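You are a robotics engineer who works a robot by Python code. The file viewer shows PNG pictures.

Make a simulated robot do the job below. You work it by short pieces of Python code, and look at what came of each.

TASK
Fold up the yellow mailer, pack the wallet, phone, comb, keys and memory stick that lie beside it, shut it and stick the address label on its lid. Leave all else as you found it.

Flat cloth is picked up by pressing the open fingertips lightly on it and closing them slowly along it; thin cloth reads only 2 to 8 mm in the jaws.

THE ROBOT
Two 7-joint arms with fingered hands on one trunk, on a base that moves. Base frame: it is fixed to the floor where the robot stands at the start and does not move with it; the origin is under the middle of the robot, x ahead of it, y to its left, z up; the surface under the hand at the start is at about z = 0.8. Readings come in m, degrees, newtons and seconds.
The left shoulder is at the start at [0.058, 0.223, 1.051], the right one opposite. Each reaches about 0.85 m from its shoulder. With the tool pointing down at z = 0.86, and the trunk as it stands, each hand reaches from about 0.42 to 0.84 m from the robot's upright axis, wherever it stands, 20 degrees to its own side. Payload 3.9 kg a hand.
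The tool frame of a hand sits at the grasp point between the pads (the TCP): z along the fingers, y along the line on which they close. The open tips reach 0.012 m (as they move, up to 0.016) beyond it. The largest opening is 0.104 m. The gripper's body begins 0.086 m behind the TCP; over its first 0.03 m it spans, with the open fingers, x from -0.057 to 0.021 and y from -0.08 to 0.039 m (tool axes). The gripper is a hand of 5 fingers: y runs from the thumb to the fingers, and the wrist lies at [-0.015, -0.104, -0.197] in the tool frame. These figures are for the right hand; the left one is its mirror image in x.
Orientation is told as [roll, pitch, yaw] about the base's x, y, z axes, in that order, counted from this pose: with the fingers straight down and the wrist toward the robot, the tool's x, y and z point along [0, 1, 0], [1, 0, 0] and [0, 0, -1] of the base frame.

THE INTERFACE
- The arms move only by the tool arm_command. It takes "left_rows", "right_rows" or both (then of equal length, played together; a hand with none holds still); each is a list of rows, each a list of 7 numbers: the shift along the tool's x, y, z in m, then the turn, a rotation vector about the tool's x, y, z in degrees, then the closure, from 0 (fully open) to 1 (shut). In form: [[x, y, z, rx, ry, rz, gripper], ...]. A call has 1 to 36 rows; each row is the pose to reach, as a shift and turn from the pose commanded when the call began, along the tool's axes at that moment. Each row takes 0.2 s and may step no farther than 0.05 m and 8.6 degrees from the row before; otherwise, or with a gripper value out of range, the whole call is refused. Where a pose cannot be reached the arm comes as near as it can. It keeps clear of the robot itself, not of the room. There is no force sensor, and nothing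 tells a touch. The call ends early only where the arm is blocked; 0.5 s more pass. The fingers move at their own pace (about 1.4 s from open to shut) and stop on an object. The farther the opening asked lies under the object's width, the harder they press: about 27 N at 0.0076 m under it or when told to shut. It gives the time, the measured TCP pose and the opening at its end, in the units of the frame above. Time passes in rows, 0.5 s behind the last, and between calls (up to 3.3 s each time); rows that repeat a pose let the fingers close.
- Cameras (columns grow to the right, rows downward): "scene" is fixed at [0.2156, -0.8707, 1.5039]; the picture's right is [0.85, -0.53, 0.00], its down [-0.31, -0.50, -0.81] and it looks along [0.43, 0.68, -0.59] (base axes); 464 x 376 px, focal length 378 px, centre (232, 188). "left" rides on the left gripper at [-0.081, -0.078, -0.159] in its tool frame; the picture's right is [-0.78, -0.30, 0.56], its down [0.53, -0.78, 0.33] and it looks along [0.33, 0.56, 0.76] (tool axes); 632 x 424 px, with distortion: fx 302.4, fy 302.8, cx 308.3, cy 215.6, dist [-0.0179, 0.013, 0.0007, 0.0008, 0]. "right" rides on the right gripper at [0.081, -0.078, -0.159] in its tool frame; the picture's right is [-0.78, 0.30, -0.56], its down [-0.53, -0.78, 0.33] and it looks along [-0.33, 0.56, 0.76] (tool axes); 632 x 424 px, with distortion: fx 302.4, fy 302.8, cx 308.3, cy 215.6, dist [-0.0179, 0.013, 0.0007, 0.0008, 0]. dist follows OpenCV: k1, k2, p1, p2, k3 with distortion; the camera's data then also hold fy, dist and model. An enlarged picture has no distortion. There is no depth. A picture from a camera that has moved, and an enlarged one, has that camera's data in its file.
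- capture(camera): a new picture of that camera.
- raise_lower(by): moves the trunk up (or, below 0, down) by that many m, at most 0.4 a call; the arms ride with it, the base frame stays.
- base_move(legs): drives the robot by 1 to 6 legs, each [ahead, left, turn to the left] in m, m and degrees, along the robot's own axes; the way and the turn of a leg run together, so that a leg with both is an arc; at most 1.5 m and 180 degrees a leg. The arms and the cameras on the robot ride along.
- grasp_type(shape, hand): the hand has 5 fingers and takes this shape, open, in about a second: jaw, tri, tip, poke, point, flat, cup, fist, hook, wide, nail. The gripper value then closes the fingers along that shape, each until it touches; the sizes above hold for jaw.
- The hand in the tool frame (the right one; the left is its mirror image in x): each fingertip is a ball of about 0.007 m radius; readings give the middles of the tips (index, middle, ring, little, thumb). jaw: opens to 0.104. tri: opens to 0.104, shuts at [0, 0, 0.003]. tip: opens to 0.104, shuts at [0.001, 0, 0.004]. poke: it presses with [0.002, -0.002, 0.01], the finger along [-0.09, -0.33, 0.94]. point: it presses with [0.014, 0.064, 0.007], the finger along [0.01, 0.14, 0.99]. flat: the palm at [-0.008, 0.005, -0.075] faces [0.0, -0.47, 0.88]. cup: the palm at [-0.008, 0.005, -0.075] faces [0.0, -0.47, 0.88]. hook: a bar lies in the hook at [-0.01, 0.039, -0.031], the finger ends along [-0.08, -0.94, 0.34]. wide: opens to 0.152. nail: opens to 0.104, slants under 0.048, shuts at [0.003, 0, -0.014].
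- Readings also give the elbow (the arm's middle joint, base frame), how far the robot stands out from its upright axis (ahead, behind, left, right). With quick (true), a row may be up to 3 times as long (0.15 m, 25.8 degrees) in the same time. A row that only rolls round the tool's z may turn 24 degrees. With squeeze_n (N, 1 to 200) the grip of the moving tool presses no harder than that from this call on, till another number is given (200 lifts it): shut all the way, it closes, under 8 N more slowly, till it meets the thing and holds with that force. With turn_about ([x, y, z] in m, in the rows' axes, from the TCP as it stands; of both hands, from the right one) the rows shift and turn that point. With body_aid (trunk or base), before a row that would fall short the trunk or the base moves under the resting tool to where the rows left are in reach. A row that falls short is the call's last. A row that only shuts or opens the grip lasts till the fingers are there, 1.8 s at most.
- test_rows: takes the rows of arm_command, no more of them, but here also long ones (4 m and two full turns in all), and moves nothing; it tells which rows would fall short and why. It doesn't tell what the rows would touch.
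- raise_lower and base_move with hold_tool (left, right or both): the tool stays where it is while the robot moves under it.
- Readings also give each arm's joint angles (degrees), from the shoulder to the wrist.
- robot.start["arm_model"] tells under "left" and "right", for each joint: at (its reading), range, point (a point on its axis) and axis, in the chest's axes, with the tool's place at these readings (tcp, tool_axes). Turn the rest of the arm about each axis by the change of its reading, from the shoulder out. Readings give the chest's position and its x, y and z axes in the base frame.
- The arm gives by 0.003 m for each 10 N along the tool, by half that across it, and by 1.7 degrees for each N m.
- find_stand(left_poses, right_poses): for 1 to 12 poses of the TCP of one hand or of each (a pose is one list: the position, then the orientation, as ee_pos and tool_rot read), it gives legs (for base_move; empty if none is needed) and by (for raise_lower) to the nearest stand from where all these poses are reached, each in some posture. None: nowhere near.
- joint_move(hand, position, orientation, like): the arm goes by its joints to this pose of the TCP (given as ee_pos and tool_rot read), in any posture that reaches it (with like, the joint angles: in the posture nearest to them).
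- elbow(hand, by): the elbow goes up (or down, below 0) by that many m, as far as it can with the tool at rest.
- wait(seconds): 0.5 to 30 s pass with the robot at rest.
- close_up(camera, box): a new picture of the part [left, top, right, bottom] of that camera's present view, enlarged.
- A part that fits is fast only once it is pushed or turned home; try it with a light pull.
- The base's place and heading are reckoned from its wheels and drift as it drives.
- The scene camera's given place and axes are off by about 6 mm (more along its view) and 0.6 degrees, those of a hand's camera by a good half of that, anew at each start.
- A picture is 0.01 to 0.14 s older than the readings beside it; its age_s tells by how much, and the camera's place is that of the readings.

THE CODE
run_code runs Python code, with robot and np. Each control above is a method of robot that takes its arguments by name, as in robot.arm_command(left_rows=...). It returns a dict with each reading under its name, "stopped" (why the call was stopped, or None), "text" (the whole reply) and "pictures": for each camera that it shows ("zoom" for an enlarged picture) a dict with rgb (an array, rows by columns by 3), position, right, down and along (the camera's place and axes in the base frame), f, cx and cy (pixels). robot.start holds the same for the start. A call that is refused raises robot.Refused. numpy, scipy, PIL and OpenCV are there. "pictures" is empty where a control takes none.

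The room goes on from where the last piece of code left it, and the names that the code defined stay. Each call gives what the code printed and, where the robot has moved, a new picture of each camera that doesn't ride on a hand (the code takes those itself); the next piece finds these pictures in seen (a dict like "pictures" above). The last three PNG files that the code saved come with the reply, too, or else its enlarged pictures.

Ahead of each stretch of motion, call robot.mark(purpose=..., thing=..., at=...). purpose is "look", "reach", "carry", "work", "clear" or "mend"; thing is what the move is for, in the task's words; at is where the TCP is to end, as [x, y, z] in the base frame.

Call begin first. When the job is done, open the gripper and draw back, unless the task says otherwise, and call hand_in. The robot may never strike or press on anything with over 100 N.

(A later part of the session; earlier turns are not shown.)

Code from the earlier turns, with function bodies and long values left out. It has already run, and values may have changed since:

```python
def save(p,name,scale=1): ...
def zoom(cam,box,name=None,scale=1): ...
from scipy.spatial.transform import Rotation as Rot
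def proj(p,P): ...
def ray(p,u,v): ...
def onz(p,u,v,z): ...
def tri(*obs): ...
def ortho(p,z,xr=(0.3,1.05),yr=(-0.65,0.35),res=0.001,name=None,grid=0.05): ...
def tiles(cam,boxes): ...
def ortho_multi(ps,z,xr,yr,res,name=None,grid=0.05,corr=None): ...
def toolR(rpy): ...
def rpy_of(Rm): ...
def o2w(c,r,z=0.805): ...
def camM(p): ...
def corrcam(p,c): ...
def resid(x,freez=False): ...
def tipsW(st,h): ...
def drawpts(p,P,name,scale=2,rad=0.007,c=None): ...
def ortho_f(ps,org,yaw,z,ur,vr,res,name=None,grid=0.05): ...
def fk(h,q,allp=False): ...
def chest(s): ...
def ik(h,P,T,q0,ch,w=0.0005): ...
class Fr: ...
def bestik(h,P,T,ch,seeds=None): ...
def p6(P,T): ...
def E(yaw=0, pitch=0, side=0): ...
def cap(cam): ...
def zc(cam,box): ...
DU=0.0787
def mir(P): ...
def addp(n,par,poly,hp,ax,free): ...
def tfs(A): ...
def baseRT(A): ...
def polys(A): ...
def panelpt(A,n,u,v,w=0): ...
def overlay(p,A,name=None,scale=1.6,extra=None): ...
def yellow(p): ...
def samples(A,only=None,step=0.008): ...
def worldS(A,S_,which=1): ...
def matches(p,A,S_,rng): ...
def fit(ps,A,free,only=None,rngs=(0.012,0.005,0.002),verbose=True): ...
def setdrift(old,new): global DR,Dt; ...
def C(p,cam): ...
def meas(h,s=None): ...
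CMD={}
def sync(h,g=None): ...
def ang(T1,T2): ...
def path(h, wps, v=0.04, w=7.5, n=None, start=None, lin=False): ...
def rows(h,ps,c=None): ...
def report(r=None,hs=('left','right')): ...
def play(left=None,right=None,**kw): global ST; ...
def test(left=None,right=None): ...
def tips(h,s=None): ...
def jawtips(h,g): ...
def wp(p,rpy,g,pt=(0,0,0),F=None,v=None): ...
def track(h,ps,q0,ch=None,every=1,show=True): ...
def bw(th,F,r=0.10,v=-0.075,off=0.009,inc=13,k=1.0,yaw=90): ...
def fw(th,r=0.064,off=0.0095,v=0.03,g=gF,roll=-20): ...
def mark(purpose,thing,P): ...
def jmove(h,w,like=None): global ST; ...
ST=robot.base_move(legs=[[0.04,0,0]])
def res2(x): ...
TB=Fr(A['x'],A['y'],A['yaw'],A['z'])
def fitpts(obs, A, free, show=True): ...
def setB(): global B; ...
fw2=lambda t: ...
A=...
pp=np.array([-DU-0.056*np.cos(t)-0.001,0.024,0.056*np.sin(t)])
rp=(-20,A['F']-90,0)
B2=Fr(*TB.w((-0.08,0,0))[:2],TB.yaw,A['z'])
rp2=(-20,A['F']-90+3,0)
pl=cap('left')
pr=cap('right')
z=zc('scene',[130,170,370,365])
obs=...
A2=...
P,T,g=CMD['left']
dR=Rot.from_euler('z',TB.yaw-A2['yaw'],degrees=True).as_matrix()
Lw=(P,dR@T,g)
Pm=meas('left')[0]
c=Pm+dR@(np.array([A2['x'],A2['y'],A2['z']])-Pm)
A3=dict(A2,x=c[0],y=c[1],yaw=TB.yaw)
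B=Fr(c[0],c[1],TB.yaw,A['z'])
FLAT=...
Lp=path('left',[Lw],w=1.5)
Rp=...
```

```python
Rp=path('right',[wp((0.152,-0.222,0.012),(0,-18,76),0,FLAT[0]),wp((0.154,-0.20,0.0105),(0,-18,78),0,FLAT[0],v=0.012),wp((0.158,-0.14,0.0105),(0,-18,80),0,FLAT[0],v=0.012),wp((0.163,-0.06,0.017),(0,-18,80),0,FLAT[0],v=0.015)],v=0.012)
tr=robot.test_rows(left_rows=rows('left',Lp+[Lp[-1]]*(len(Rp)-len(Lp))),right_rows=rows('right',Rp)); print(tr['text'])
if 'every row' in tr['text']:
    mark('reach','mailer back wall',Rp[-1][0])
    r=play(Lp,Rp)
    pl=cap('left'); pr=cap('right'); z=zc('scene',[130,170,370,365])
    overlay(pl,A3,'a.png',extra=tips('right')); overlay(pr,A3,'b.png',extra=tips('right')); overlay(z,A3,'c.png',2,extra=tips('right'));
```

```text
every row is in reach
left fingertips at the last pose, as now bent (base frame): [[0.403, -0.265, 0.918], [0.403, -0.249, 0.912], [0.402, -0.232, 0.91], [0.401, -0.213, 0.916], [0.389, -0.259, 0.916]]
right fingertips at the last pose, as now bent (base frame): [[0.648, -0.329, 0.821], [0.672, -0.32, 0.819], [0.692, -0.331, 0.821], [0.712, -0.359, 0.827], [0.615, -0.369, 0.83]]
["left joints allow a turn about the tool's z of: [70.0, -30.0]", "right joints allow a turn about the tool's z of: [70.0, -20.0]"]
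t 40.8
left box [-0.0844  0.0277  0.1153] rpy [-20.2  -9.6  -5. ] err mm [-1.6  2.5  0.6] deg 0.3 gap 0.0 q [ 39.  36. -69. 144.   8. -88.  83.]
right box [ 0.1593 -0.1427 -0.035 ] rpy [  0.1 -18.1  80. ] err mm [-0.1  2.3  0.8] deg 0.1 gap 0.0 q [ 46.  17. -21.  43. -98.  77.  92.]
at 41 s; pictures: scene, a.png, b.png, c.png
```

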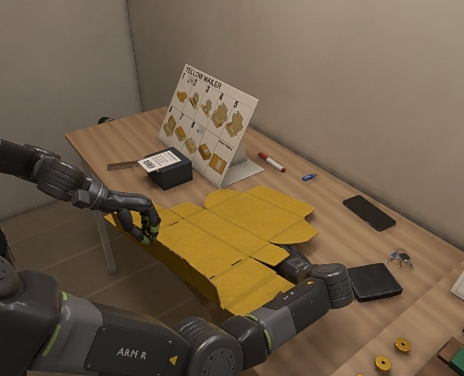

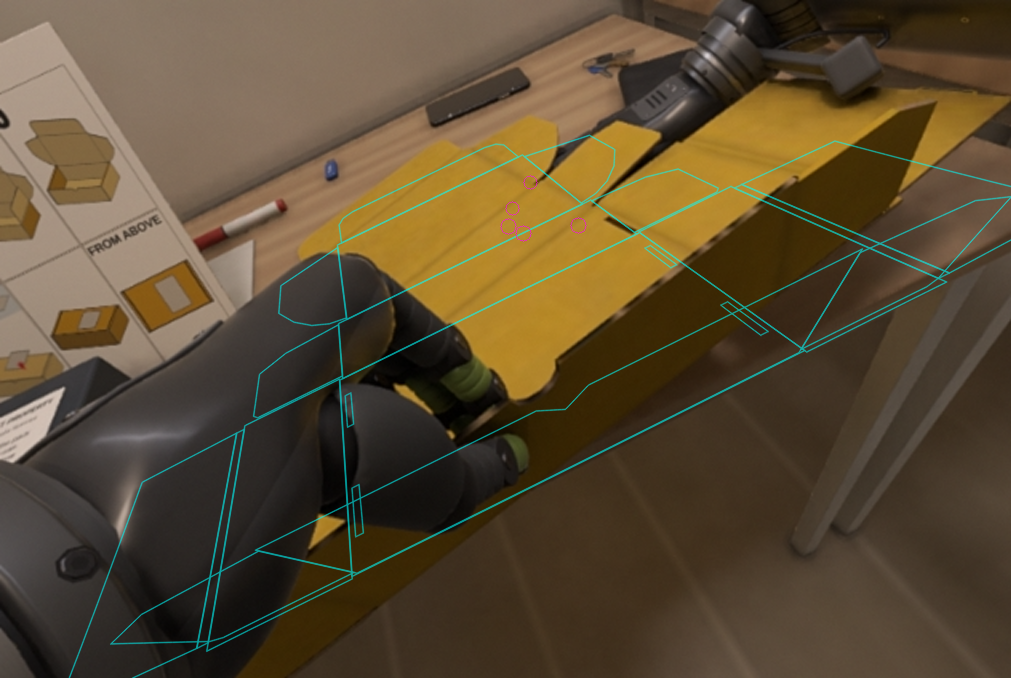

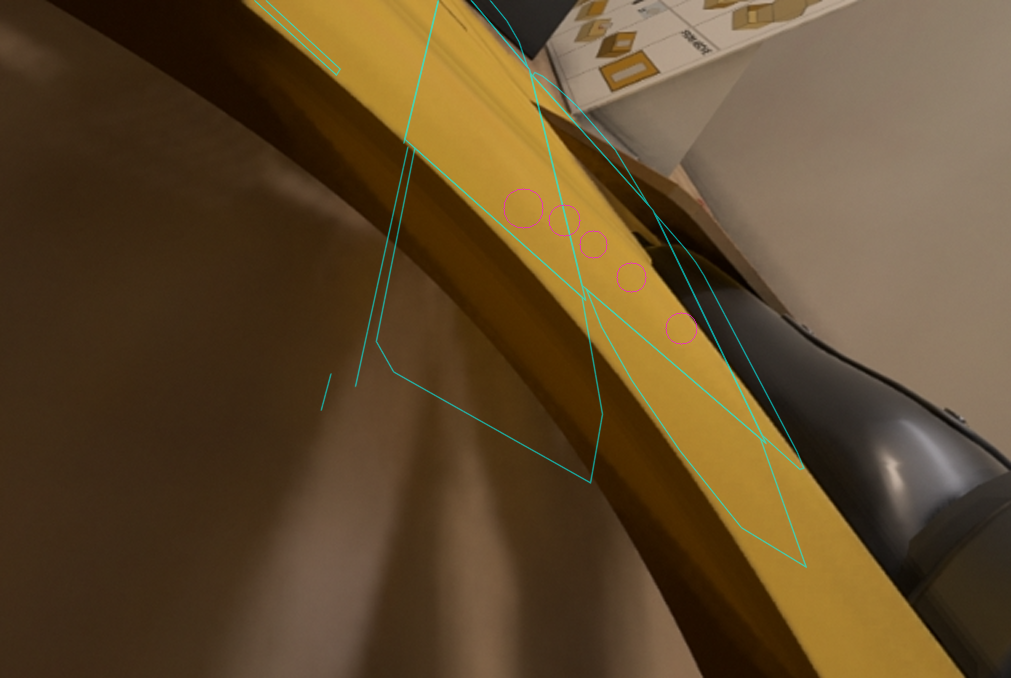

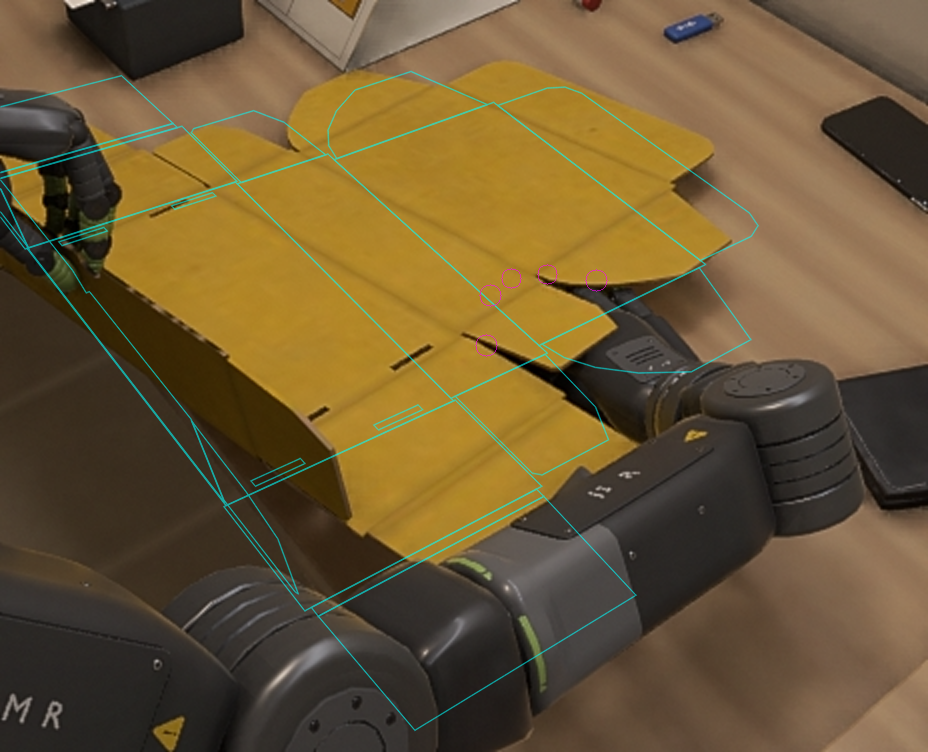

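```python
obs=[(z,2,(328,408),'base',-0.0255,-0.119),(z,2,(391,367),'base',0.0255,-0.119),(z,2,(431,346),'base',0.058,-0.119),(z,2,(151,215),'base',0.0255,0.119),(z,2,(188,201),'base',0.058,0.119),
(z,2,(731,241),'DR',0.279,-0.183),(z,2,(677,276),'DR',0.2235,-0.183),(z,2,(616,325),'BR',0.1385,-0.197),(z,2,(362,70),'DL',0.279,0.183),(z,2,(463,334),'B',0.08,-0.1225),(z,2,(566,396),'SR',0.08,-0.2035),(z,2,(674,183),'Lid',0.3095,-0.1145),
(pl,1.6,(772,80),'IR',0.073,-0.286),(pl,1.6,(659,131),'BR',0.084,-0.196),(pl,1.6,(617,122),'BR',0.1385,-0.197),(pl,1.6,(533,114),'DR',0.279,-0.183),(pl,1.6,(557,122),'DR',0.2235,-0.183),(pl,1.6,(557,358),'F',-0.1565,-0.0105),(pl,1.6,(797,177),'F',-0.1565,-0.1225),(z,2,(229,356),'F',-0.1565,-0.1225),(pl,1.6,(935,101),'FR',-0.1385,-0.197),(z,2,(333,456),'FR',-0.1385,-0.197)]
A4=fitpts(obs,A3,['x','y','z','yaw','pitch','roll','B','Lid','F','SR','BR','DR'])
for n,u,v in [('BR',0.085,-0.197),('BR',0.1385,-0.197),('B',0.1565,-0.12),('DR',0.2235,-0.183),('T',0.382,0.1),('SR',0.08,-0.2),('IR',0.073,-0.286),('IL',0.073,0.286),('base',-DU,0),('base',DU,0),('base',DU,-0.125)]: print(n,u,v,B.b(panelpt(A4,n,u,v)))
print(B.b(tips('right')), B.b(pr['position']))
overlay(pl,A4,'b.png',extra=tips('right')); overlay(z,A4,'c.png',2,extra=tips('right')); zz=zoom('left',[380,0,600,147],'a.png',1.6)
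```

```text
{'x': 0.486, 'y': -0.2711, 'z': 0.8558, 'yaw': 11.2628, 'pitch': 6.7846, 'roll': -7.0292, 'B': -1.8912, 'Lid': 5.0949, 'F': 77.195, 'SR': -0.4278, 'BR': 11.8344, 'DR': 1.8004} res mm [-0.7  0.9  0.6  1.8  0.   0.3 -0.   0.5  0.7 -1.6  1.7 -1.1  4.3  0.2  1.5  0.8 -4.1 -0.8 -1.4 -0.2 -1.1 -0.2  1.4  2.  -0.4  0.1  0.9 -0.6  0.5 -1.3 -2.5
 -0.6  1.4  2.2  0.   0.5 -0.5  0.1 -1.5  0.2 -0.8  0.4 -0.9 -2.5]
BR 0.085 -0.197 [ 0.1182 -0.1711  0.0806]
BR 0.1385 -0.197 [ 0.1707 -0.1644  0.0726]
B 0.1565 -0.12 [ 0.1755 -0.0904  0.0458]
DR 0.2235 -0.183 [ 0.2508 -0.1427  0.0513]
T 0.382 0.1 [0.3666 0.1565 0.0041]
SR 0.08 -0.2 [ 0.1119 -0.1786  0.0665]
IR 0.073 -0.286 [ 0.1173 -0.2641  0.0771]
IL 0.073 0.286 [0.035  0.2979 0.0091]
base -0.0787 0 [-0.0731 -0.0028  0.0615]
base 0.0787 0 [0.0818 0.0177 0.0429]
base 0.0787 -0.125 [ 0.0999 -0.1051  0.0581]
[[ 0.1622 -0.0577  0.0188]
 [ 0.1862 -0.0514  0.0157]
 [ 0.2062 -0.0646  0.0182]
 [ 0.2246 -0.0928  0.0237]
 [ 0.1264 -0.097   0.0275]] [ 0.0605 -0.2474  0.0871]
at 41 s; pictures: b.png, c.png, a.png
```

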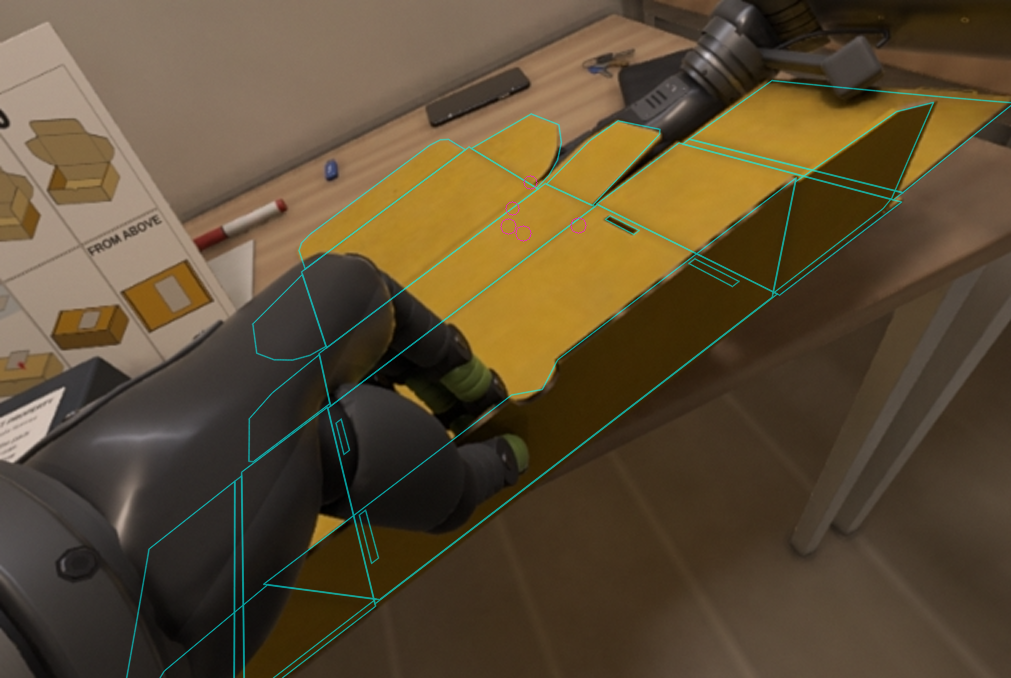

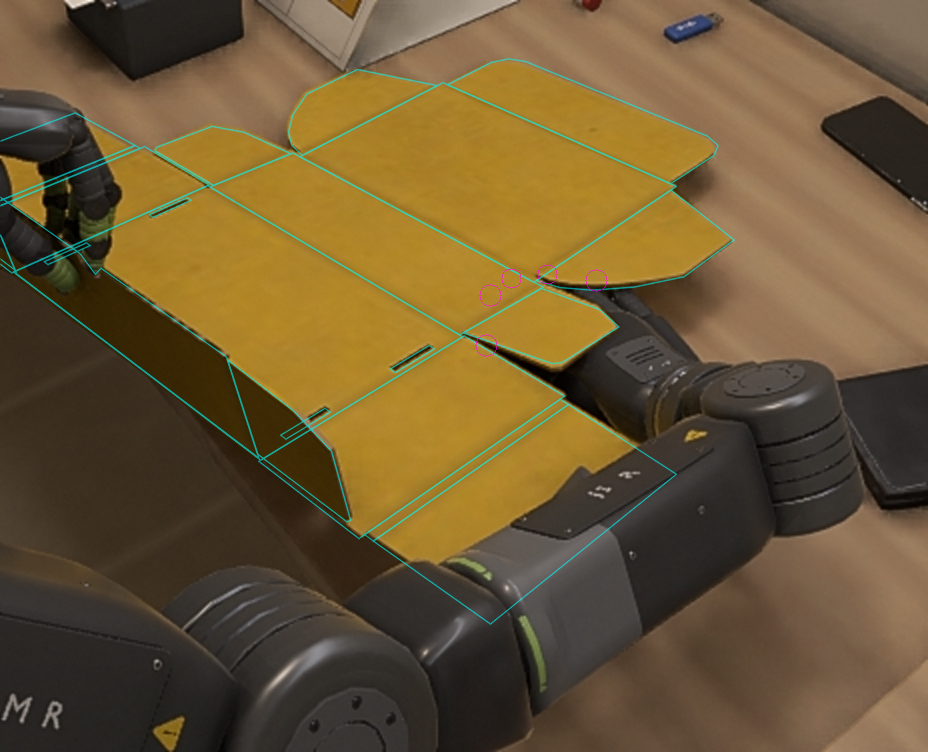

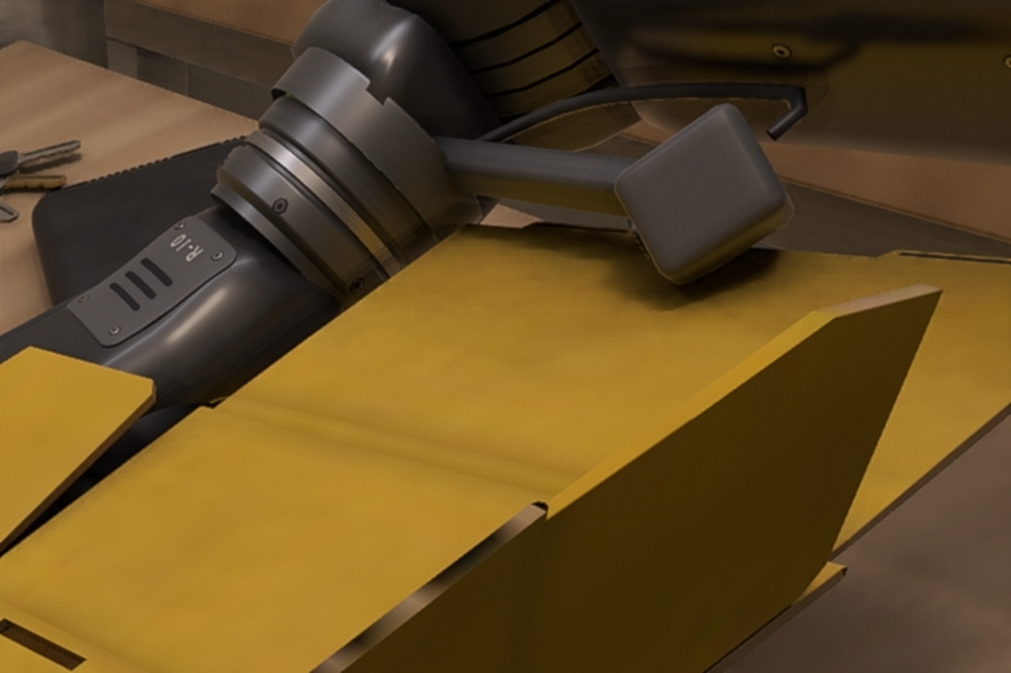

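```python
Lp=path('left',[wp((-0.091,0.045,0.09),(-18,-11,-8),1),wp((-0.096,0.055,0.056),(-16,-14,-8),1)],v=0.008,w=2)
Rp=path('right',[wp((0.171,-0.055,0.015),(0,-18,81),0,FLAT[0])],v=0.003)
mark('carry','yellow mailer',Lp[-1][0])
r=play(Lp,Rp)
pl=cap('left'); z=zc('scene',[130,170,370,365])
A5=dict(A4,yaw=5,z=A['z']+0.01,pitch=-8,roll=-4,B=-3,y=A4['y']+0.02,x=A4['x']-0.008)
overlay(pl,A5,'a.png',extra=tips('right')); overlay(z,A5,'c.png',2,extra=tips('right'));
```

```text
["left joints allow a turn about the tool's z of: [250.0, -60.0]", "right joints allow a turn about the tool's z of: [70.0, -10.0]"]
t 43.2
left box [-0.0969  0.0563  0.0566] rpy [-16.  -14.4  -8.2] err mm [-0.9  1.3  0.6] deg 0.5 gap 0.0 q [ 30.  44. -76. 141.  -9. -75.  83.]
right box [ 0.1679 -0.1389 -0.037 ] rpy [  0.2 -18.1  81. ] err mm [-0.9  1.1  0.8] deg 0.2 gap 0.0 q [ 50.  15. -22.  36. -98.  77.  88.]
at 43 s; pictures: scene, a.png, c.png
```

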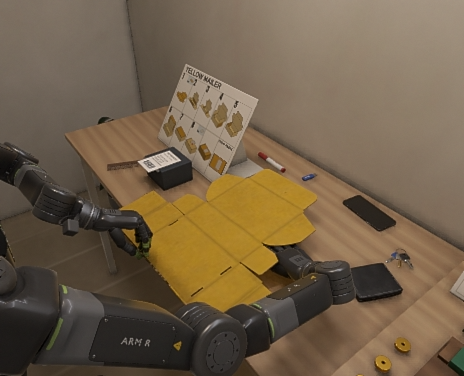

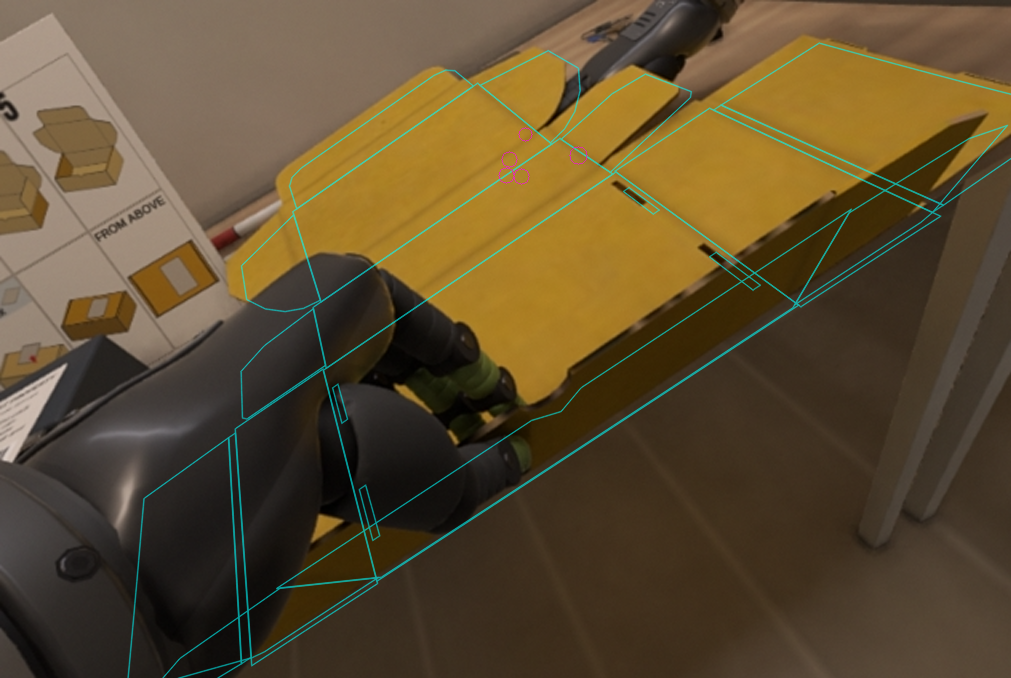

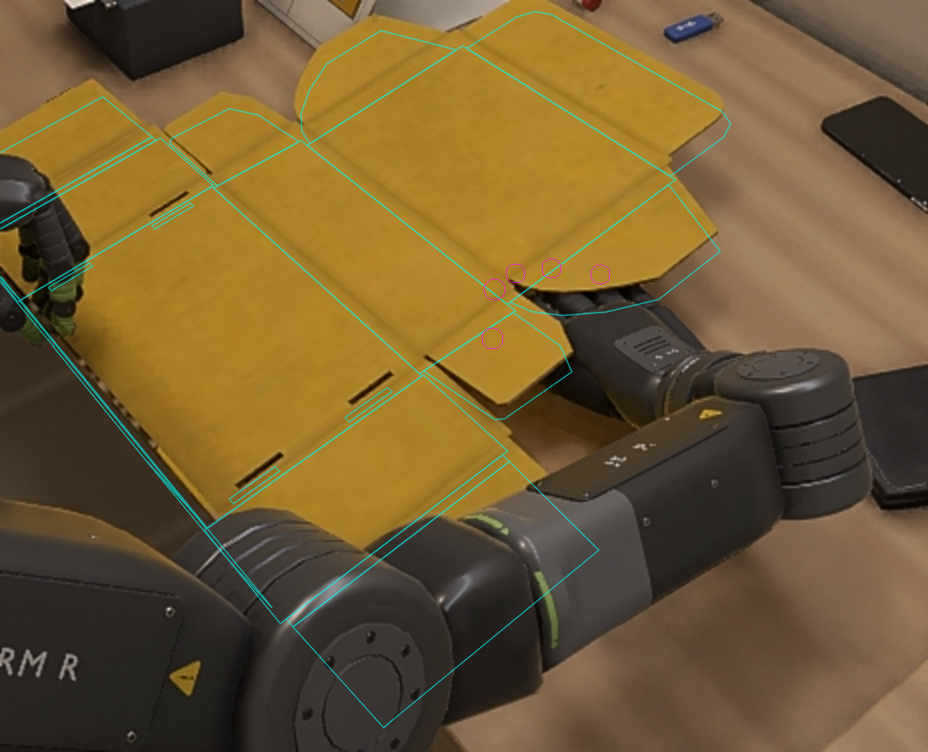

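```python
obs=[(z,2,(237,486),'base',-0.058,-0.119),(z,2,(283,454),'base',-0.0255,-0.119),(z,2,(350,403),'base',0.0255,-0.119),(z,2,(392,373),'base',0.058,-0.119),(z,2,(150,216),'base',0.0255,0.119),(z,2,(187,193),'base',0.058,0.119),
(z,2,(718,232),'DR',0.279,-0.183),(z,2,(660,278),'DR',0.2235,-0.183),(z,2,(572,351),'BR',0.1385,-0.197),(z,2,(374,15),'DL',0.279,0.183),(z,2,(427,356),'B',0.08,-0.1225),(z,2,(513,432),'SR',0.08,-0.2035),(z,2,(671,159),'Lid',0.3095,-0.1145),(z,2,(92,79),'IL',0.073,0.286),
(pl,1.6,(805,35),'IR',0.073,-0.286),(pl,1.6,(632,65),'BR',0.1385,-0.197),(pl,1.6,(536,46),'DR',0.279,-0.183),(pl,1.6,(565,61),'DR',0.2235,-0.183),(pl,1.6,(569,370),'F',-0.1565,-0.0105),(pl,1.6,(835,191),'F',-0.1565,-0.1225),(pl,1.6,(987,113),'FR',-0.1385,-0.197),(pl,1.6,(613,183),'base',0.058,-0.119),(pl,1.6,(699,246),'base',-0.0255,-0.119)]
A5=fitpts(obs,A5,['x','y','z','yaw','pitch','roll','B','Lid','F','SR','BR','DR'])
print('in table frame',TB.b([A5['x'],A5['y'],A5['z']]))
A=dict(A,x=A5['x'],y=A5['y'],yaw=A5['yaw'],F=78); setB()
for n,u,v in [('base',-0.03,-0.125),('base',-0.03,0.125),('base',0.005,-0.045),('base',DU,-0.125),('IL',-0.03,0.286),('F',-0.1565,-0.05)]: print(n,u,v,B.b(panelpt(A5,n,u,v)))
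print(B.b(tips('right'))); print(B.b(tips('left')))
mL=jawtips('left',0)[1]
Lp=path('left',[wp(B.b(CMD['left'][0])+[0.003,0,0.0],rpy_of(B.R.T@CMD['left'][1]),0.6),wp((-0.075,-0.02,0.066),(-10,-6,0),0.45),wp((0.0,-0.05,0.04),(-6,0,0),0,mL),wp((0.003,-0.05,0.018),(-6,0,0),0,mL,v=0.012),wp((0.003,-0.05,-0.001),(-6,0,0),0,mL,v=0.005)],v=0.02)
test(Lp)
```

```text
{'x': 0.4809, 'y': -0.2477, 'z': 0.821, 'yaw': 6.1231, 'pitch': -8.7727, 'roll': -3.1447, 'B': -1.2691, 'Lid': 1.4886, 'F': 78.3198, 'SR': 0.4366, 'BR': 12.2442, 'DR': 2.0886} res mm [-0.1  1.1 -0.6  0.3  0.2  0.7  0.   0.2 -0.1 -1.5  0.6 -2.   0.4 -0.5 -1.   0.2  0.7  0.  -0.8 -1.4 -2.3  0.1 -0.8  0.   0.9  1.5  1.7  2.5 -1.3 -0.1 -0.1
 -0.1 -0.9  0.1 -0.1  0.5  0.5 -0.2  0.4  0.1 -0.5 -0.4  0.4 -0.9  0.7 -0.5]
in table frame [-0.0851  0.03    0.0162]
base -0.03 -0.125 [-0.0307 -0.1248  0.0196]
base -0.03 0.125 [-0.0286  0.1248  0.006 ]
base 0.005 -0.045 [ 0.0046 -0.0449  0.0206]
base 0.0787 -0.125 [ 0.0767 -0.1248  0.0362]
IL -0.03 0.286 [-0.0273  0.2856 -0.0024]
F -0.1565 -0.05 [-0.1045 -0.0458  0.0804]
[[ 0.165  -0.0921  0.0168]
 [ 0.1891 -0.0864  0.0136]
 [ 0.2089 -0.1     0.0162]
 [ 0.2266 -0.1286  0.0216]
 [ 0.1283 -0.1305  0.0256]]
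[[-0.0924  0.0192  0.0571]
 [-0.0882  0.0371  0.0516]
 [-0.0888  0.0545  0.0504]
 [-0.0856  0.0728  0.0571]
 [-0.1043  0.0293  0.0523]]
14 rows: every row is in reach
left fingertips at the last pose, as now bent (base frame): [[0.437, -0.32, 0.805], [0.435, -0.302, 0.803], [0.429, -0.286, 0.807], [0.429, -0.268, 0.816], [0.423, -0.315, 0.806]]
at 43 s; pictures: scene
```

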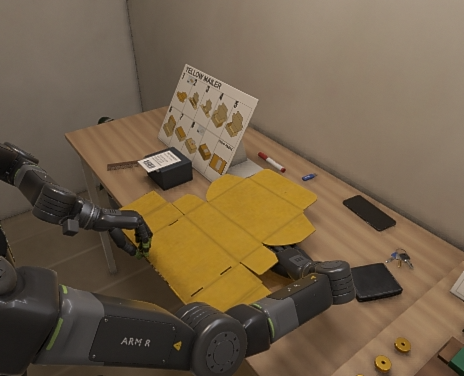

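```python
Lp=path('left',[wp(B.b(CMD['left'][0])+[0.0,0,0.0],rpy_of(B.R.T@CMD['left'][1]),0.65),wp((-0.088,-0.025,0.064),(-10,-6,0),0.42),wp((-0.003,-0.055,0.036),(-6,0,0),0,mL),wp((0.003,-0.055,0.018),(-6,0,0),0,mL,v=0.012),wp((0.003,-0.055,-0.001),(-6,0,0),0,mL,v=0.005)],v=0.02)
mark('reach','hold the mailer base',Lp[-1][0])
r=play(Lp,squeeze_n=200); print(B.b(tips('left')))
pl=cap('left'); pr=cap('right'); z=zc('scene',[130,150,370,345])
A6=dict(A,B=25,BR=15)
overlay(pl,A6,'a.png',extra=np.r_[tips('right'),tips('left')]); overlay(pr,A6,'b.png',extra=np.r_[tips('right'),tips('left')]); overlay(z,A6,'c.png',2,extra=np.r_[tips('right'),tips('left')]);
```

```text
["left joints allow a turn about the tool's z of: [260.0, -30.0]"]
t 47.6
left box [-0.0568 -0.0661  0.0136] rpy [-6.1 -2.3  0.3] err mm [-0.8 -0.5  9.5] deg 2.3 gap 0.0938 q [ 36.  13. -74. 116.  -1. -98.  80.]
right box [ 0.1593 -0.1784 -0.0381] rpy [  0.1 -17.9  78.7] err mm [-1.6 -0.3 -0.3] deg 0.2 gap 0.0 q [ 49.  15. -22.  36. -98.  77.  88.]
[[ 0.0011 -0.0719  0.0135]
 [ 0.0019 -0.0547  0.0116]
 [ 0.0036 -0.0381  0.0117]
 [-0.0004 -0.0212  0.0301]
 [-0.1124 -0.0673  0.0097]]
at 49 s; pictures: scene, a.png, b.png, c.png
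```

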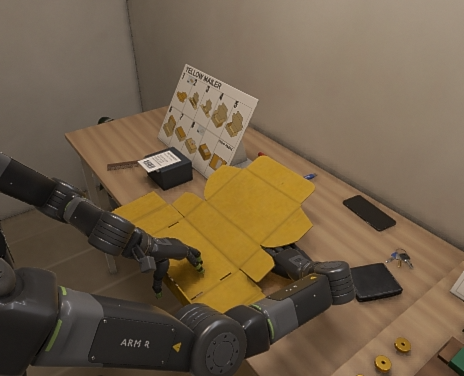

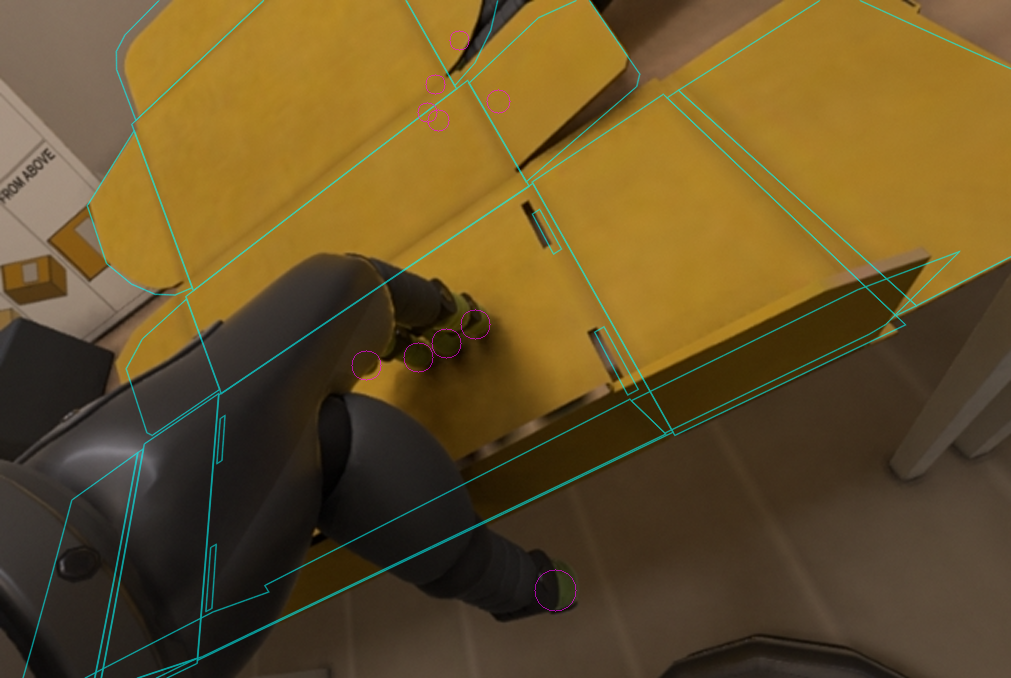

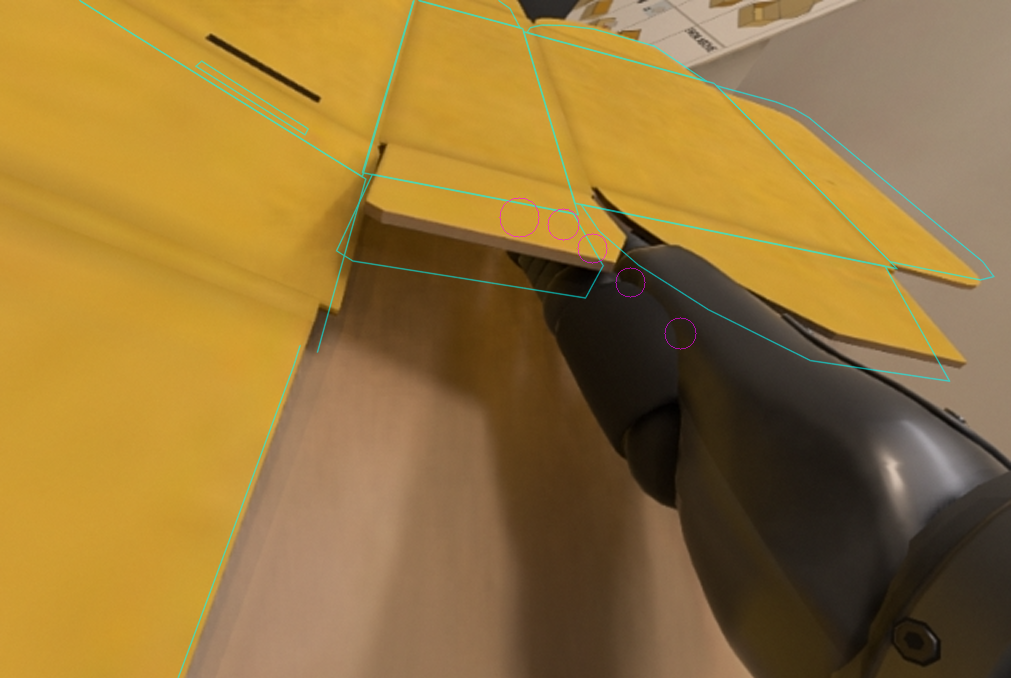

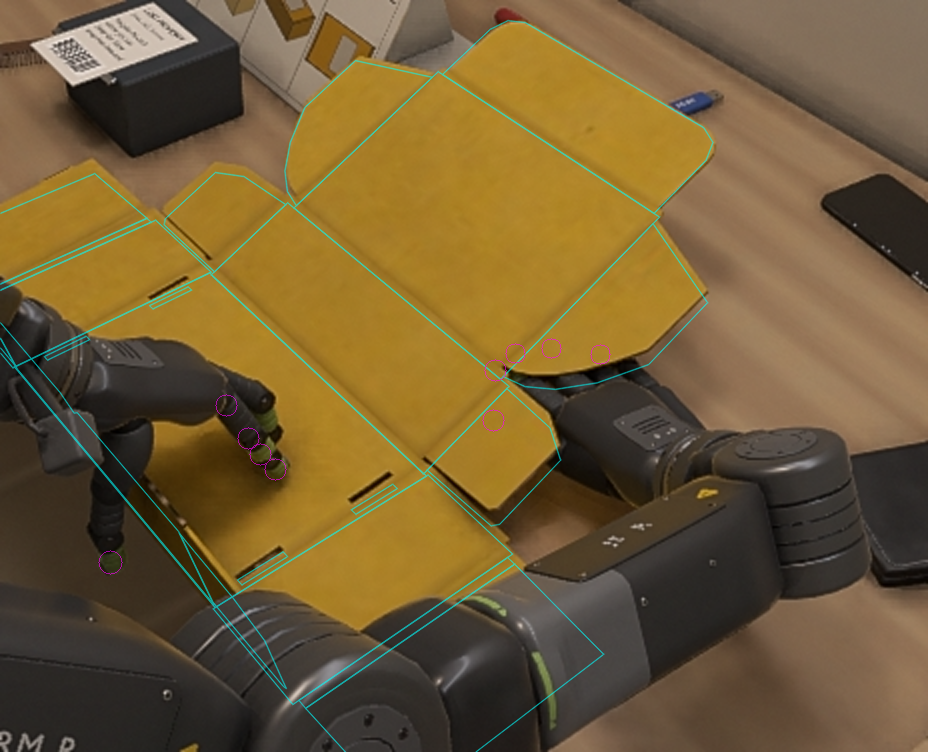

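```python
print(ST['left_fingertips'])
obs=[(z,2,(238,581),'base',-0.058,-0.119),(z,2,(282,548),'base',-0.0255,-0.119),(z,2,(350,502),'base',0.0255,-0.119),(z,2,(391,473),'base',0.058,-0.119),(z,2,(150,298),'base',0.0255,0.119),(z,2,(187,278),'base',0.058,0.119),
(z,2,(707,290),'DR',0.279,-0.183),(z,2,(647,352),'DR',0.2235,-0.183),(z,2,(559,446),'BR',0.1385,-0.197),(z,2,(360,57),'DL',0.279,0.183),(z,2,(426,458),'B',0.08,-0.1225),(z,2,(508,538),'SR',0.08,-0.2035),(z,2,(661,213),'Lid',0.3095,-0.1145),(z,2,(93,159),'IL',0.073,0.286),
(pl,1.6,(657,79),'SR',0.08,-0.2035),(pl,1.6,(609,384),'F',-0.1565,-0.1225),(pl,1.6,(929,252),'FR',-0.1385,-0.197),(pl,1.6,(526,202),'base',0.058,-0.119),(pl,1.6,(593,329),'base',-0.0255,-0.119),(pr,1.6,(208,37),'base',0.0255,-0.119),(pr,1.6,(320,99),'base',0.058,-0.119),(pr,1.6,(965,361),'DR',0.279,-0.183),(pr,1.6,(338,310),'SR',0.08,-0.2035),(pr,1.6,(614,264),'BR',0.1385,-0.197)]
A6=fitpts(obs,A6,['x','y','z','yaw','pitch','roll','B','Lid','F','SR','BR','DR'])
P,T=meas('left'); print('wall top in tool',(panelpt(A6,'F',-0.1565,-0.06)-P)@T,(panelpt(A6,'F',-0.1565,-0.03)-P)@T)
zz=zoom('scene',[140,240,215,305],'a.png',2); zz=zoom('left',[180,160,400,380],'b.png',1.6)
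```

```text
[[-0.0058, 0.0579, 0.0031], [0.0115, 0.0587, 0.0032], [0.028, 0.0605, 0.0014], [0.0428, 0.0573, -0.0189], [-0.0008, -0.0557, 0.0018]]
{'x': 0.4807, 'y': -0.2452, 'z': 0.8079, 'yaw': 5.9119, 'pitch': -5.0825, 'roll': -0.0203, 'B': 15.7339, 'Lid': 1.3288, 'F': 87.4165, 'SR': 0.254, 'BR': 16.4854, 'DR': 5.7971} res mm [-1.  -0.8 -0.2  0.4 -0.2  0.   0.2  0.4 -0.9  0.1  0.1 -1.   0.2  0.9  0.2 -0.6  0.6 -0.7 -0.8 -0.3 -2.6  0.   0.7  0.6  0.8  0.5 -0.6  1.4 -1.2 -0.6  0.
  0.5 -0.4 -0.3 -1.   0.4 -0.6  0.7 -0.4  0.5 -0.5  1.1  1.8  1.8 -0.1  0.4  1.   0.7]
wall top in tool [ 0.0025 -0.0287 -0.062 ] [ 0.0323 -0.0285 -0.0652]
at 51 s; pictures: a.png, b.png
```

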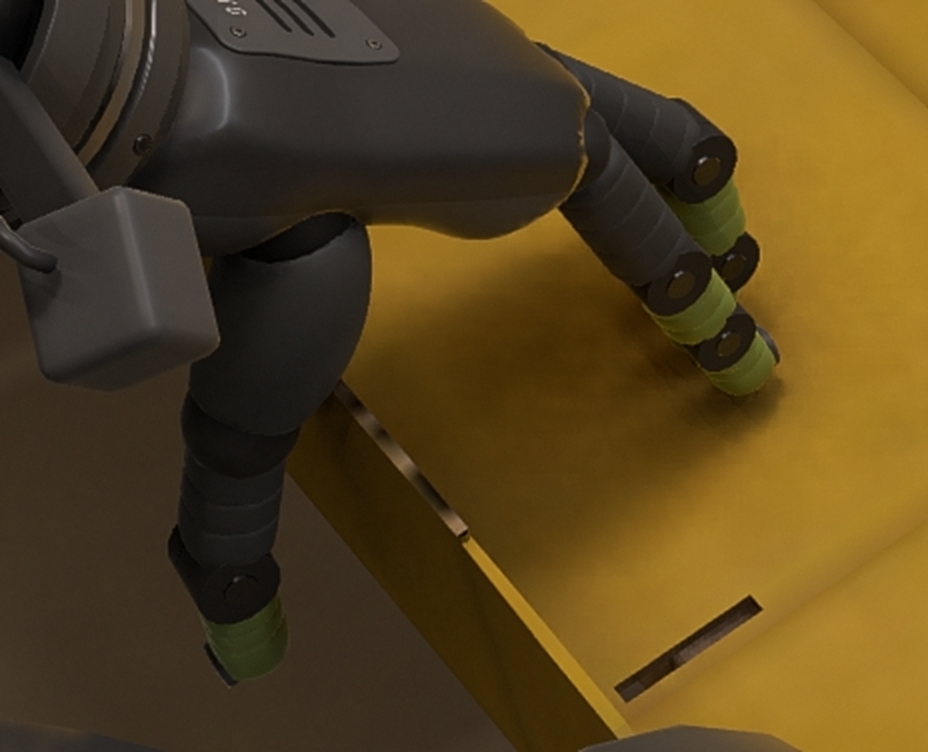

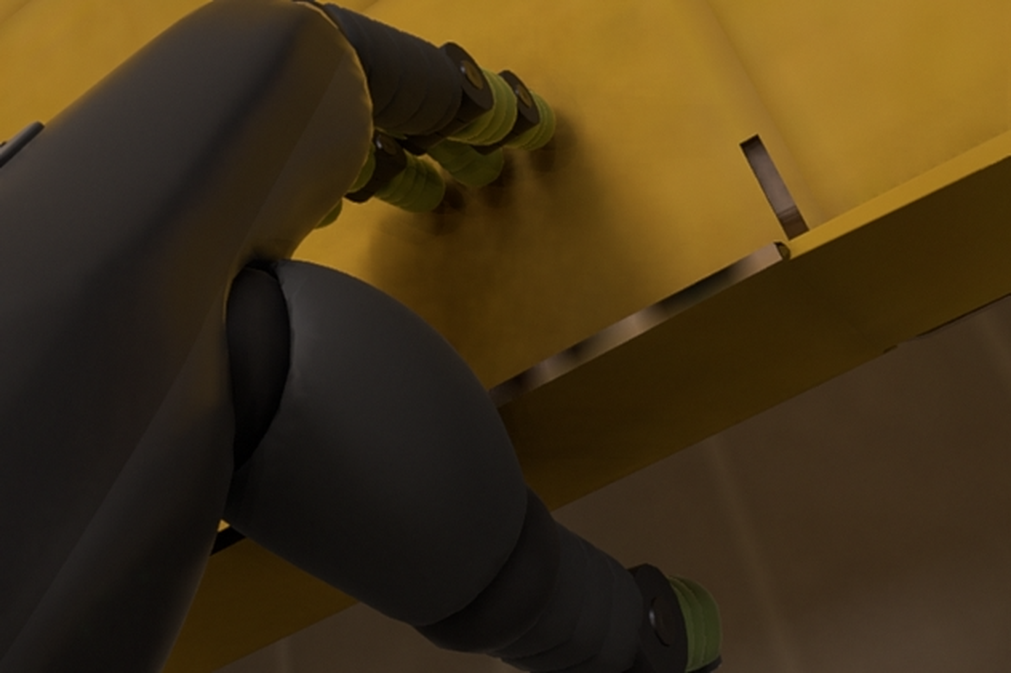

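```python
Lp=path('left',[wp((0.001,-0.055,0.003),(-4,7,0),0,mL),wp((0.001,-0.055,-0.0005),(-4,8,0),0,mL)],v=0.002,w=2.5)
mark('mend','hold the mailer base',Lp[-1][0])
r=play(Lp); print(B.b(tips('left')))
pl=cap('left'); pr=cap('right'); z=zc('scene',[130,150,370,345])
A6=dict(A6,z=A['z'],pitch=0,roll=0,B=28,F=83)
A6=fit([pl,pr,z],A6,['x','y','z','yaw','pitch'],only=['base','SL','SR','IL','IR'],rngs=(0.005,0.003,0.002))
A6=fit([pl,pr,z],A6,['B','Lid'],only=['DL','T','BL'],rngs=(0.02,0.008,0.003))
overlay(pl,A6,'a.png',extra=np.r_[tips('right'),tips('left')]); overlay(pr,A6,'b.png',extra=np.r_[tips('right'),tips('left')]); overlay(z,A6,'c.png',2,extra=np.r_[tips('right'),tips('left')]);
```

```text
["left joints allow a turn about the tool's z of: [250.0, -20.0]"]
t 53.6
left box [-0.0568 -0.0646  0.0198] rpy [-4.2  5.5  0.2] err mm [-0.   1.1  7.4] deg 2.5 gap 0.0925 q [  38.   11.  -69.  114.    9. -103.   76.]
right box [ 0.1597 -0.1783 -0.0377] rpy [ -0.1 -17.7  78.7] err mm [-1.1 -0.3  0.1] deg 0.3 gap 0.0 q [ 49.  15. -22.  36. -98.  77.  88.]
[[ 0.0006 -0.0704  0.0116]
 [ 0.0023 -0.0549  0.0107]
 [ 0.003  -0.0365  0.0106]
 [ 0.0016 -0.0203  0.03  ]
 [-0.1114 -0.0655  0.024 ]]
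{'x': 0.4805, 'y': -0.2452, 'z': 0.808, 'yaw': 5.968, 'pitch': -4.905} n 99 med mm 0.71
{'B': 16.0012, 'Lid': 10.5919} n 52 med mm 0.69
at 55 s; pictures: scene, a.png, b.png, c.png
```

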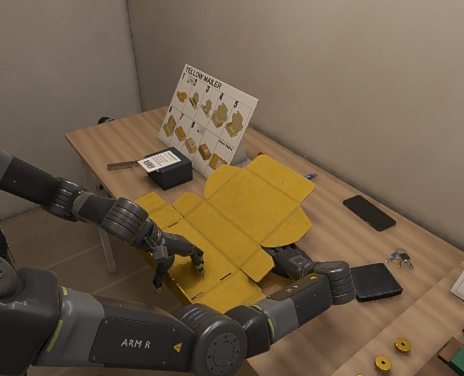

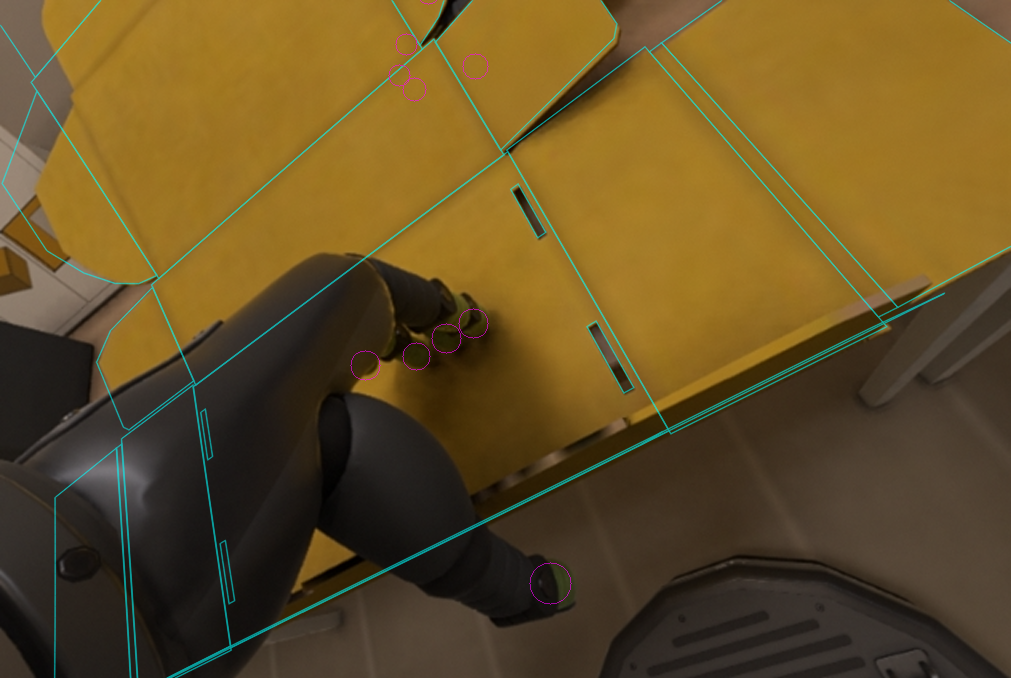

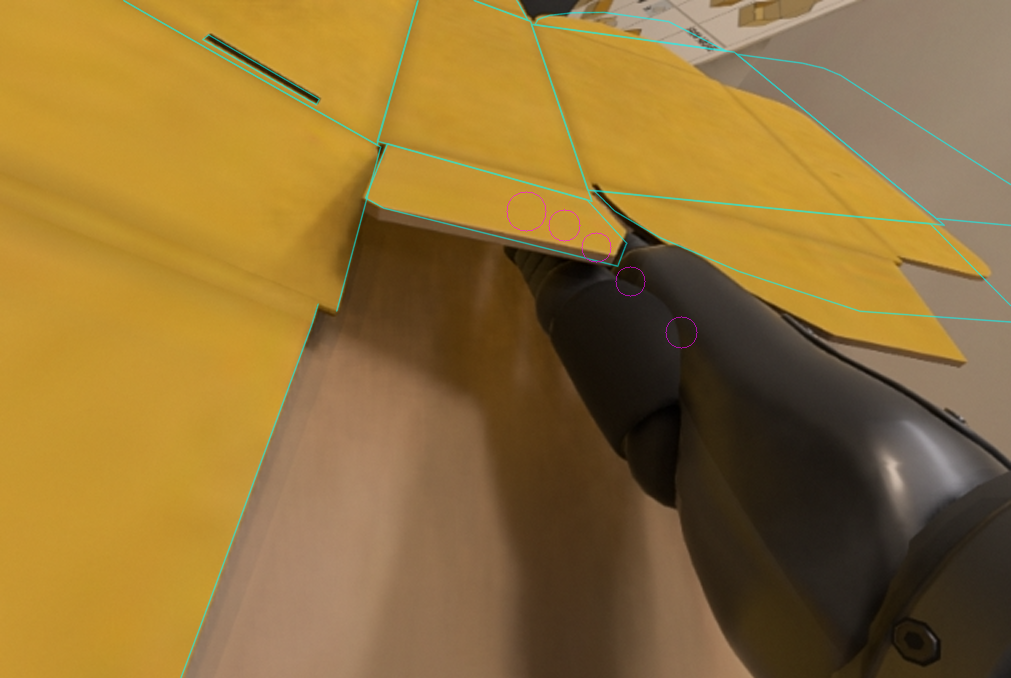

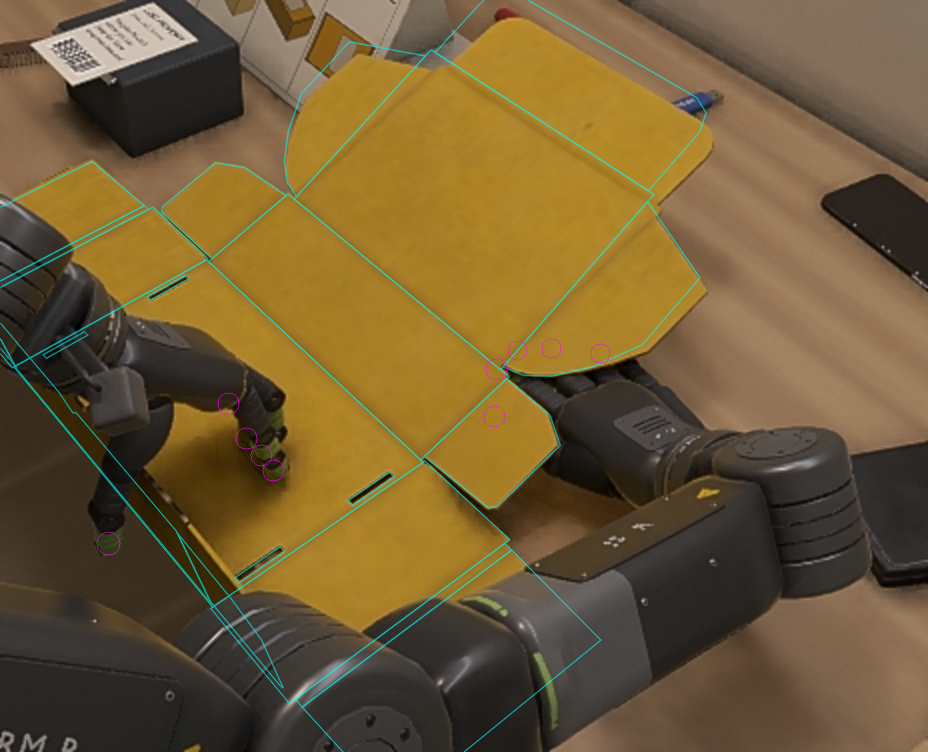

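```python
A=dict(A,x=A6['x'],y=A6['y'],yaw=A6['yaw']); setB()
def bw(th,psi,inc,yaw0,v,r=0.06,off=0.008,dz=0):
    Rw=Rot.from_euler('y',-th,degrees=True).as_matrix(); p=np.array([DU,v,-0.001+dz])+Rw@np.array([r,0,-off])
    T=B.R@Rot.from_euler('y',-psi,degrees=True).as_matrix()@toolR((0,inc-28,yaw0)); return (B.w(p)-T@FLAT[4],T,0)
K=[bw(42,14,8,82,-0.108,dz=0.006),bw(55,27,5,86,-0.088,dz=0.003),bw(72,44,3,90,-0.08),bw(95,62,0,96,-0.078),bw(112,74,0,98,-0.078),bw(130,85,0,100,-0.078)]
camT={'right':np.array([0.081,-0.078,-0.159]),'left':np.array([-0.081,-0.078,-0.159])}
for th,k in zip((42,55,72,95,112,130),K):
    X=B.b(k[0]+np.r_[FLAT,[camT['right']],[[-0.015,-0.104,-0.197]]]@k[1].T); t=np.radians(th)
    print(th,'behind wall',np.round((X[:,0]-DU)*np.sin(t)-X[:,2]*np.cos(t),3),'r',np.round((X[:,0]-DU)*np.cos(t)+X[:,2]*np.sin(t),3),'v',np.round(X[:,1],3),'cam',np.round(X[5],3),'wrist',np.round(X[6],3))
Rp=path('right',K,v=0.012,w=5); test(right=Rp); track('right',K,ST['right_joint angles']);
```

```text
42 behind wall [ 0.028  0.039  0.047  0.054  0.004 -0.077 -0.059] r [0.091 0.11  0.129 0.148 0.063 0.035 0.127] v [-0.067 -0.061 -0.072 -0.1   -0.108 -0.266 -0.316] cam [ 0.053 -0.266  0.081] wrist [ 0.134 -0.316  0.129]
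55 behind wall [ 0.027  0.037  0.046  0.055  0.007 -0.062 -0.04 ] r [0.088 0.107 0.126 0.146 0.062 0.039 0.133] v [-0.045 -0.036 -0.047 -0.073 -0.088 -0.252 -0.298] cam [ 0.05  -0.252  0.068] wrist [ 0.122 -0.298  0.132]
72 behind wall [ 0.026  0.035  0.045  0.055  0.008 -0.05  -0.026] r [0.083 0.102 0.121 0.143 0.059 0.044 0.14 ] v [-0.034 -0.024 -0.034 -0.058 -0.08  -0.249 -0.289] cam [ 0.045 -0.249  0.057] wrist [ 0.098 -0.289  0.141]
95 behind wall [ 0.022  0.033  0.045  0.059  0.008 -0.034  0.002] r [0.078 0.096 0.115 0.137 0.059 0.059 0.155] v [-0.029 -0.017 -0.024 -0.046 -0.078 -0.253 -0.283] cam [ 0.04  -0.253  0.056] wrist [ 0.068 -0.283  0.154]
112 behind wall [ 0.023  0.034  0.048  0.065  0.008 -0.03   0.015] r [0.076 0.092 0.11  0.131 0.059 0.068 0.161] v [-0.028 -0.016 -0.022 -0.043 -0.078 -0.253 -0.28 ] cam [ 0.025 -0.253  0.052] wrist [ 0.032 -0.28   0.154]
130 behind wall [ 0.023  0.036  0.052  0.072  0.007 -0.025  0.032] r [0.073 0.087 0.103 0.123 0.059 0.077 0.164] v [-0.028 -0.014 -0.02  -0.04  -0.078 -0.254 -0.277] cam [ 0.01  -0.254  0.043] wrist [-0.002 -0.277  0.146]
19 rows: every row is in reach
right fingertips at the last pose, as now bent (base frame): [[0.532, -0.267, 0.875], [0.532, -0.253, 0.894], [0.535, -0.258, 0.916], [0.539, -0.279, 0.944], [0.534, -0.316, 0.859]]
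0 [ 46.  14. -20.  45. -97.  72.  80.] err 0.000 0.0 margin 37 elbow [-0.17 -0.32  0.17] wrist [ 0.13 -0.32  0.13]
1 [ 42.  13. -18.  53. -95.  70.  70.] err 0.000 0.0 margin 36 elbow [-0.18 -0.31  0.15] wrist [ 0.12 -0.3   0.13]
2 [ 36.  14. -16.  64. -94.  67.  57.] err 0.000 0.0 margin 37 elbow [-0.2  -0.32  0.13] wrist [ 0.1  -0.29  0.14]
3 [ 31.  15. -15.  75. -93.  66.  44.] err 0.000 0.0 margin 38 elbow [-0.23 -0.32  0.12] wrist [ 0.07 -0.28  0.15]
4 [ 25.  16. -14.  85. -93.  63.  35.] err 0.000 0.0 margin 39 elbow [-0.26 -0.33  0.1 ] wrist [ 0.03 -0.28  0.15]
5 [ 18.  16. -12.  92. -93.  60.  25.] err 0.000 0.0 margin 39 elbow [-0.3  -0.33  0.09] wrist [-0.   -0.28  0.15]
at 57 s; pictures: scene
```

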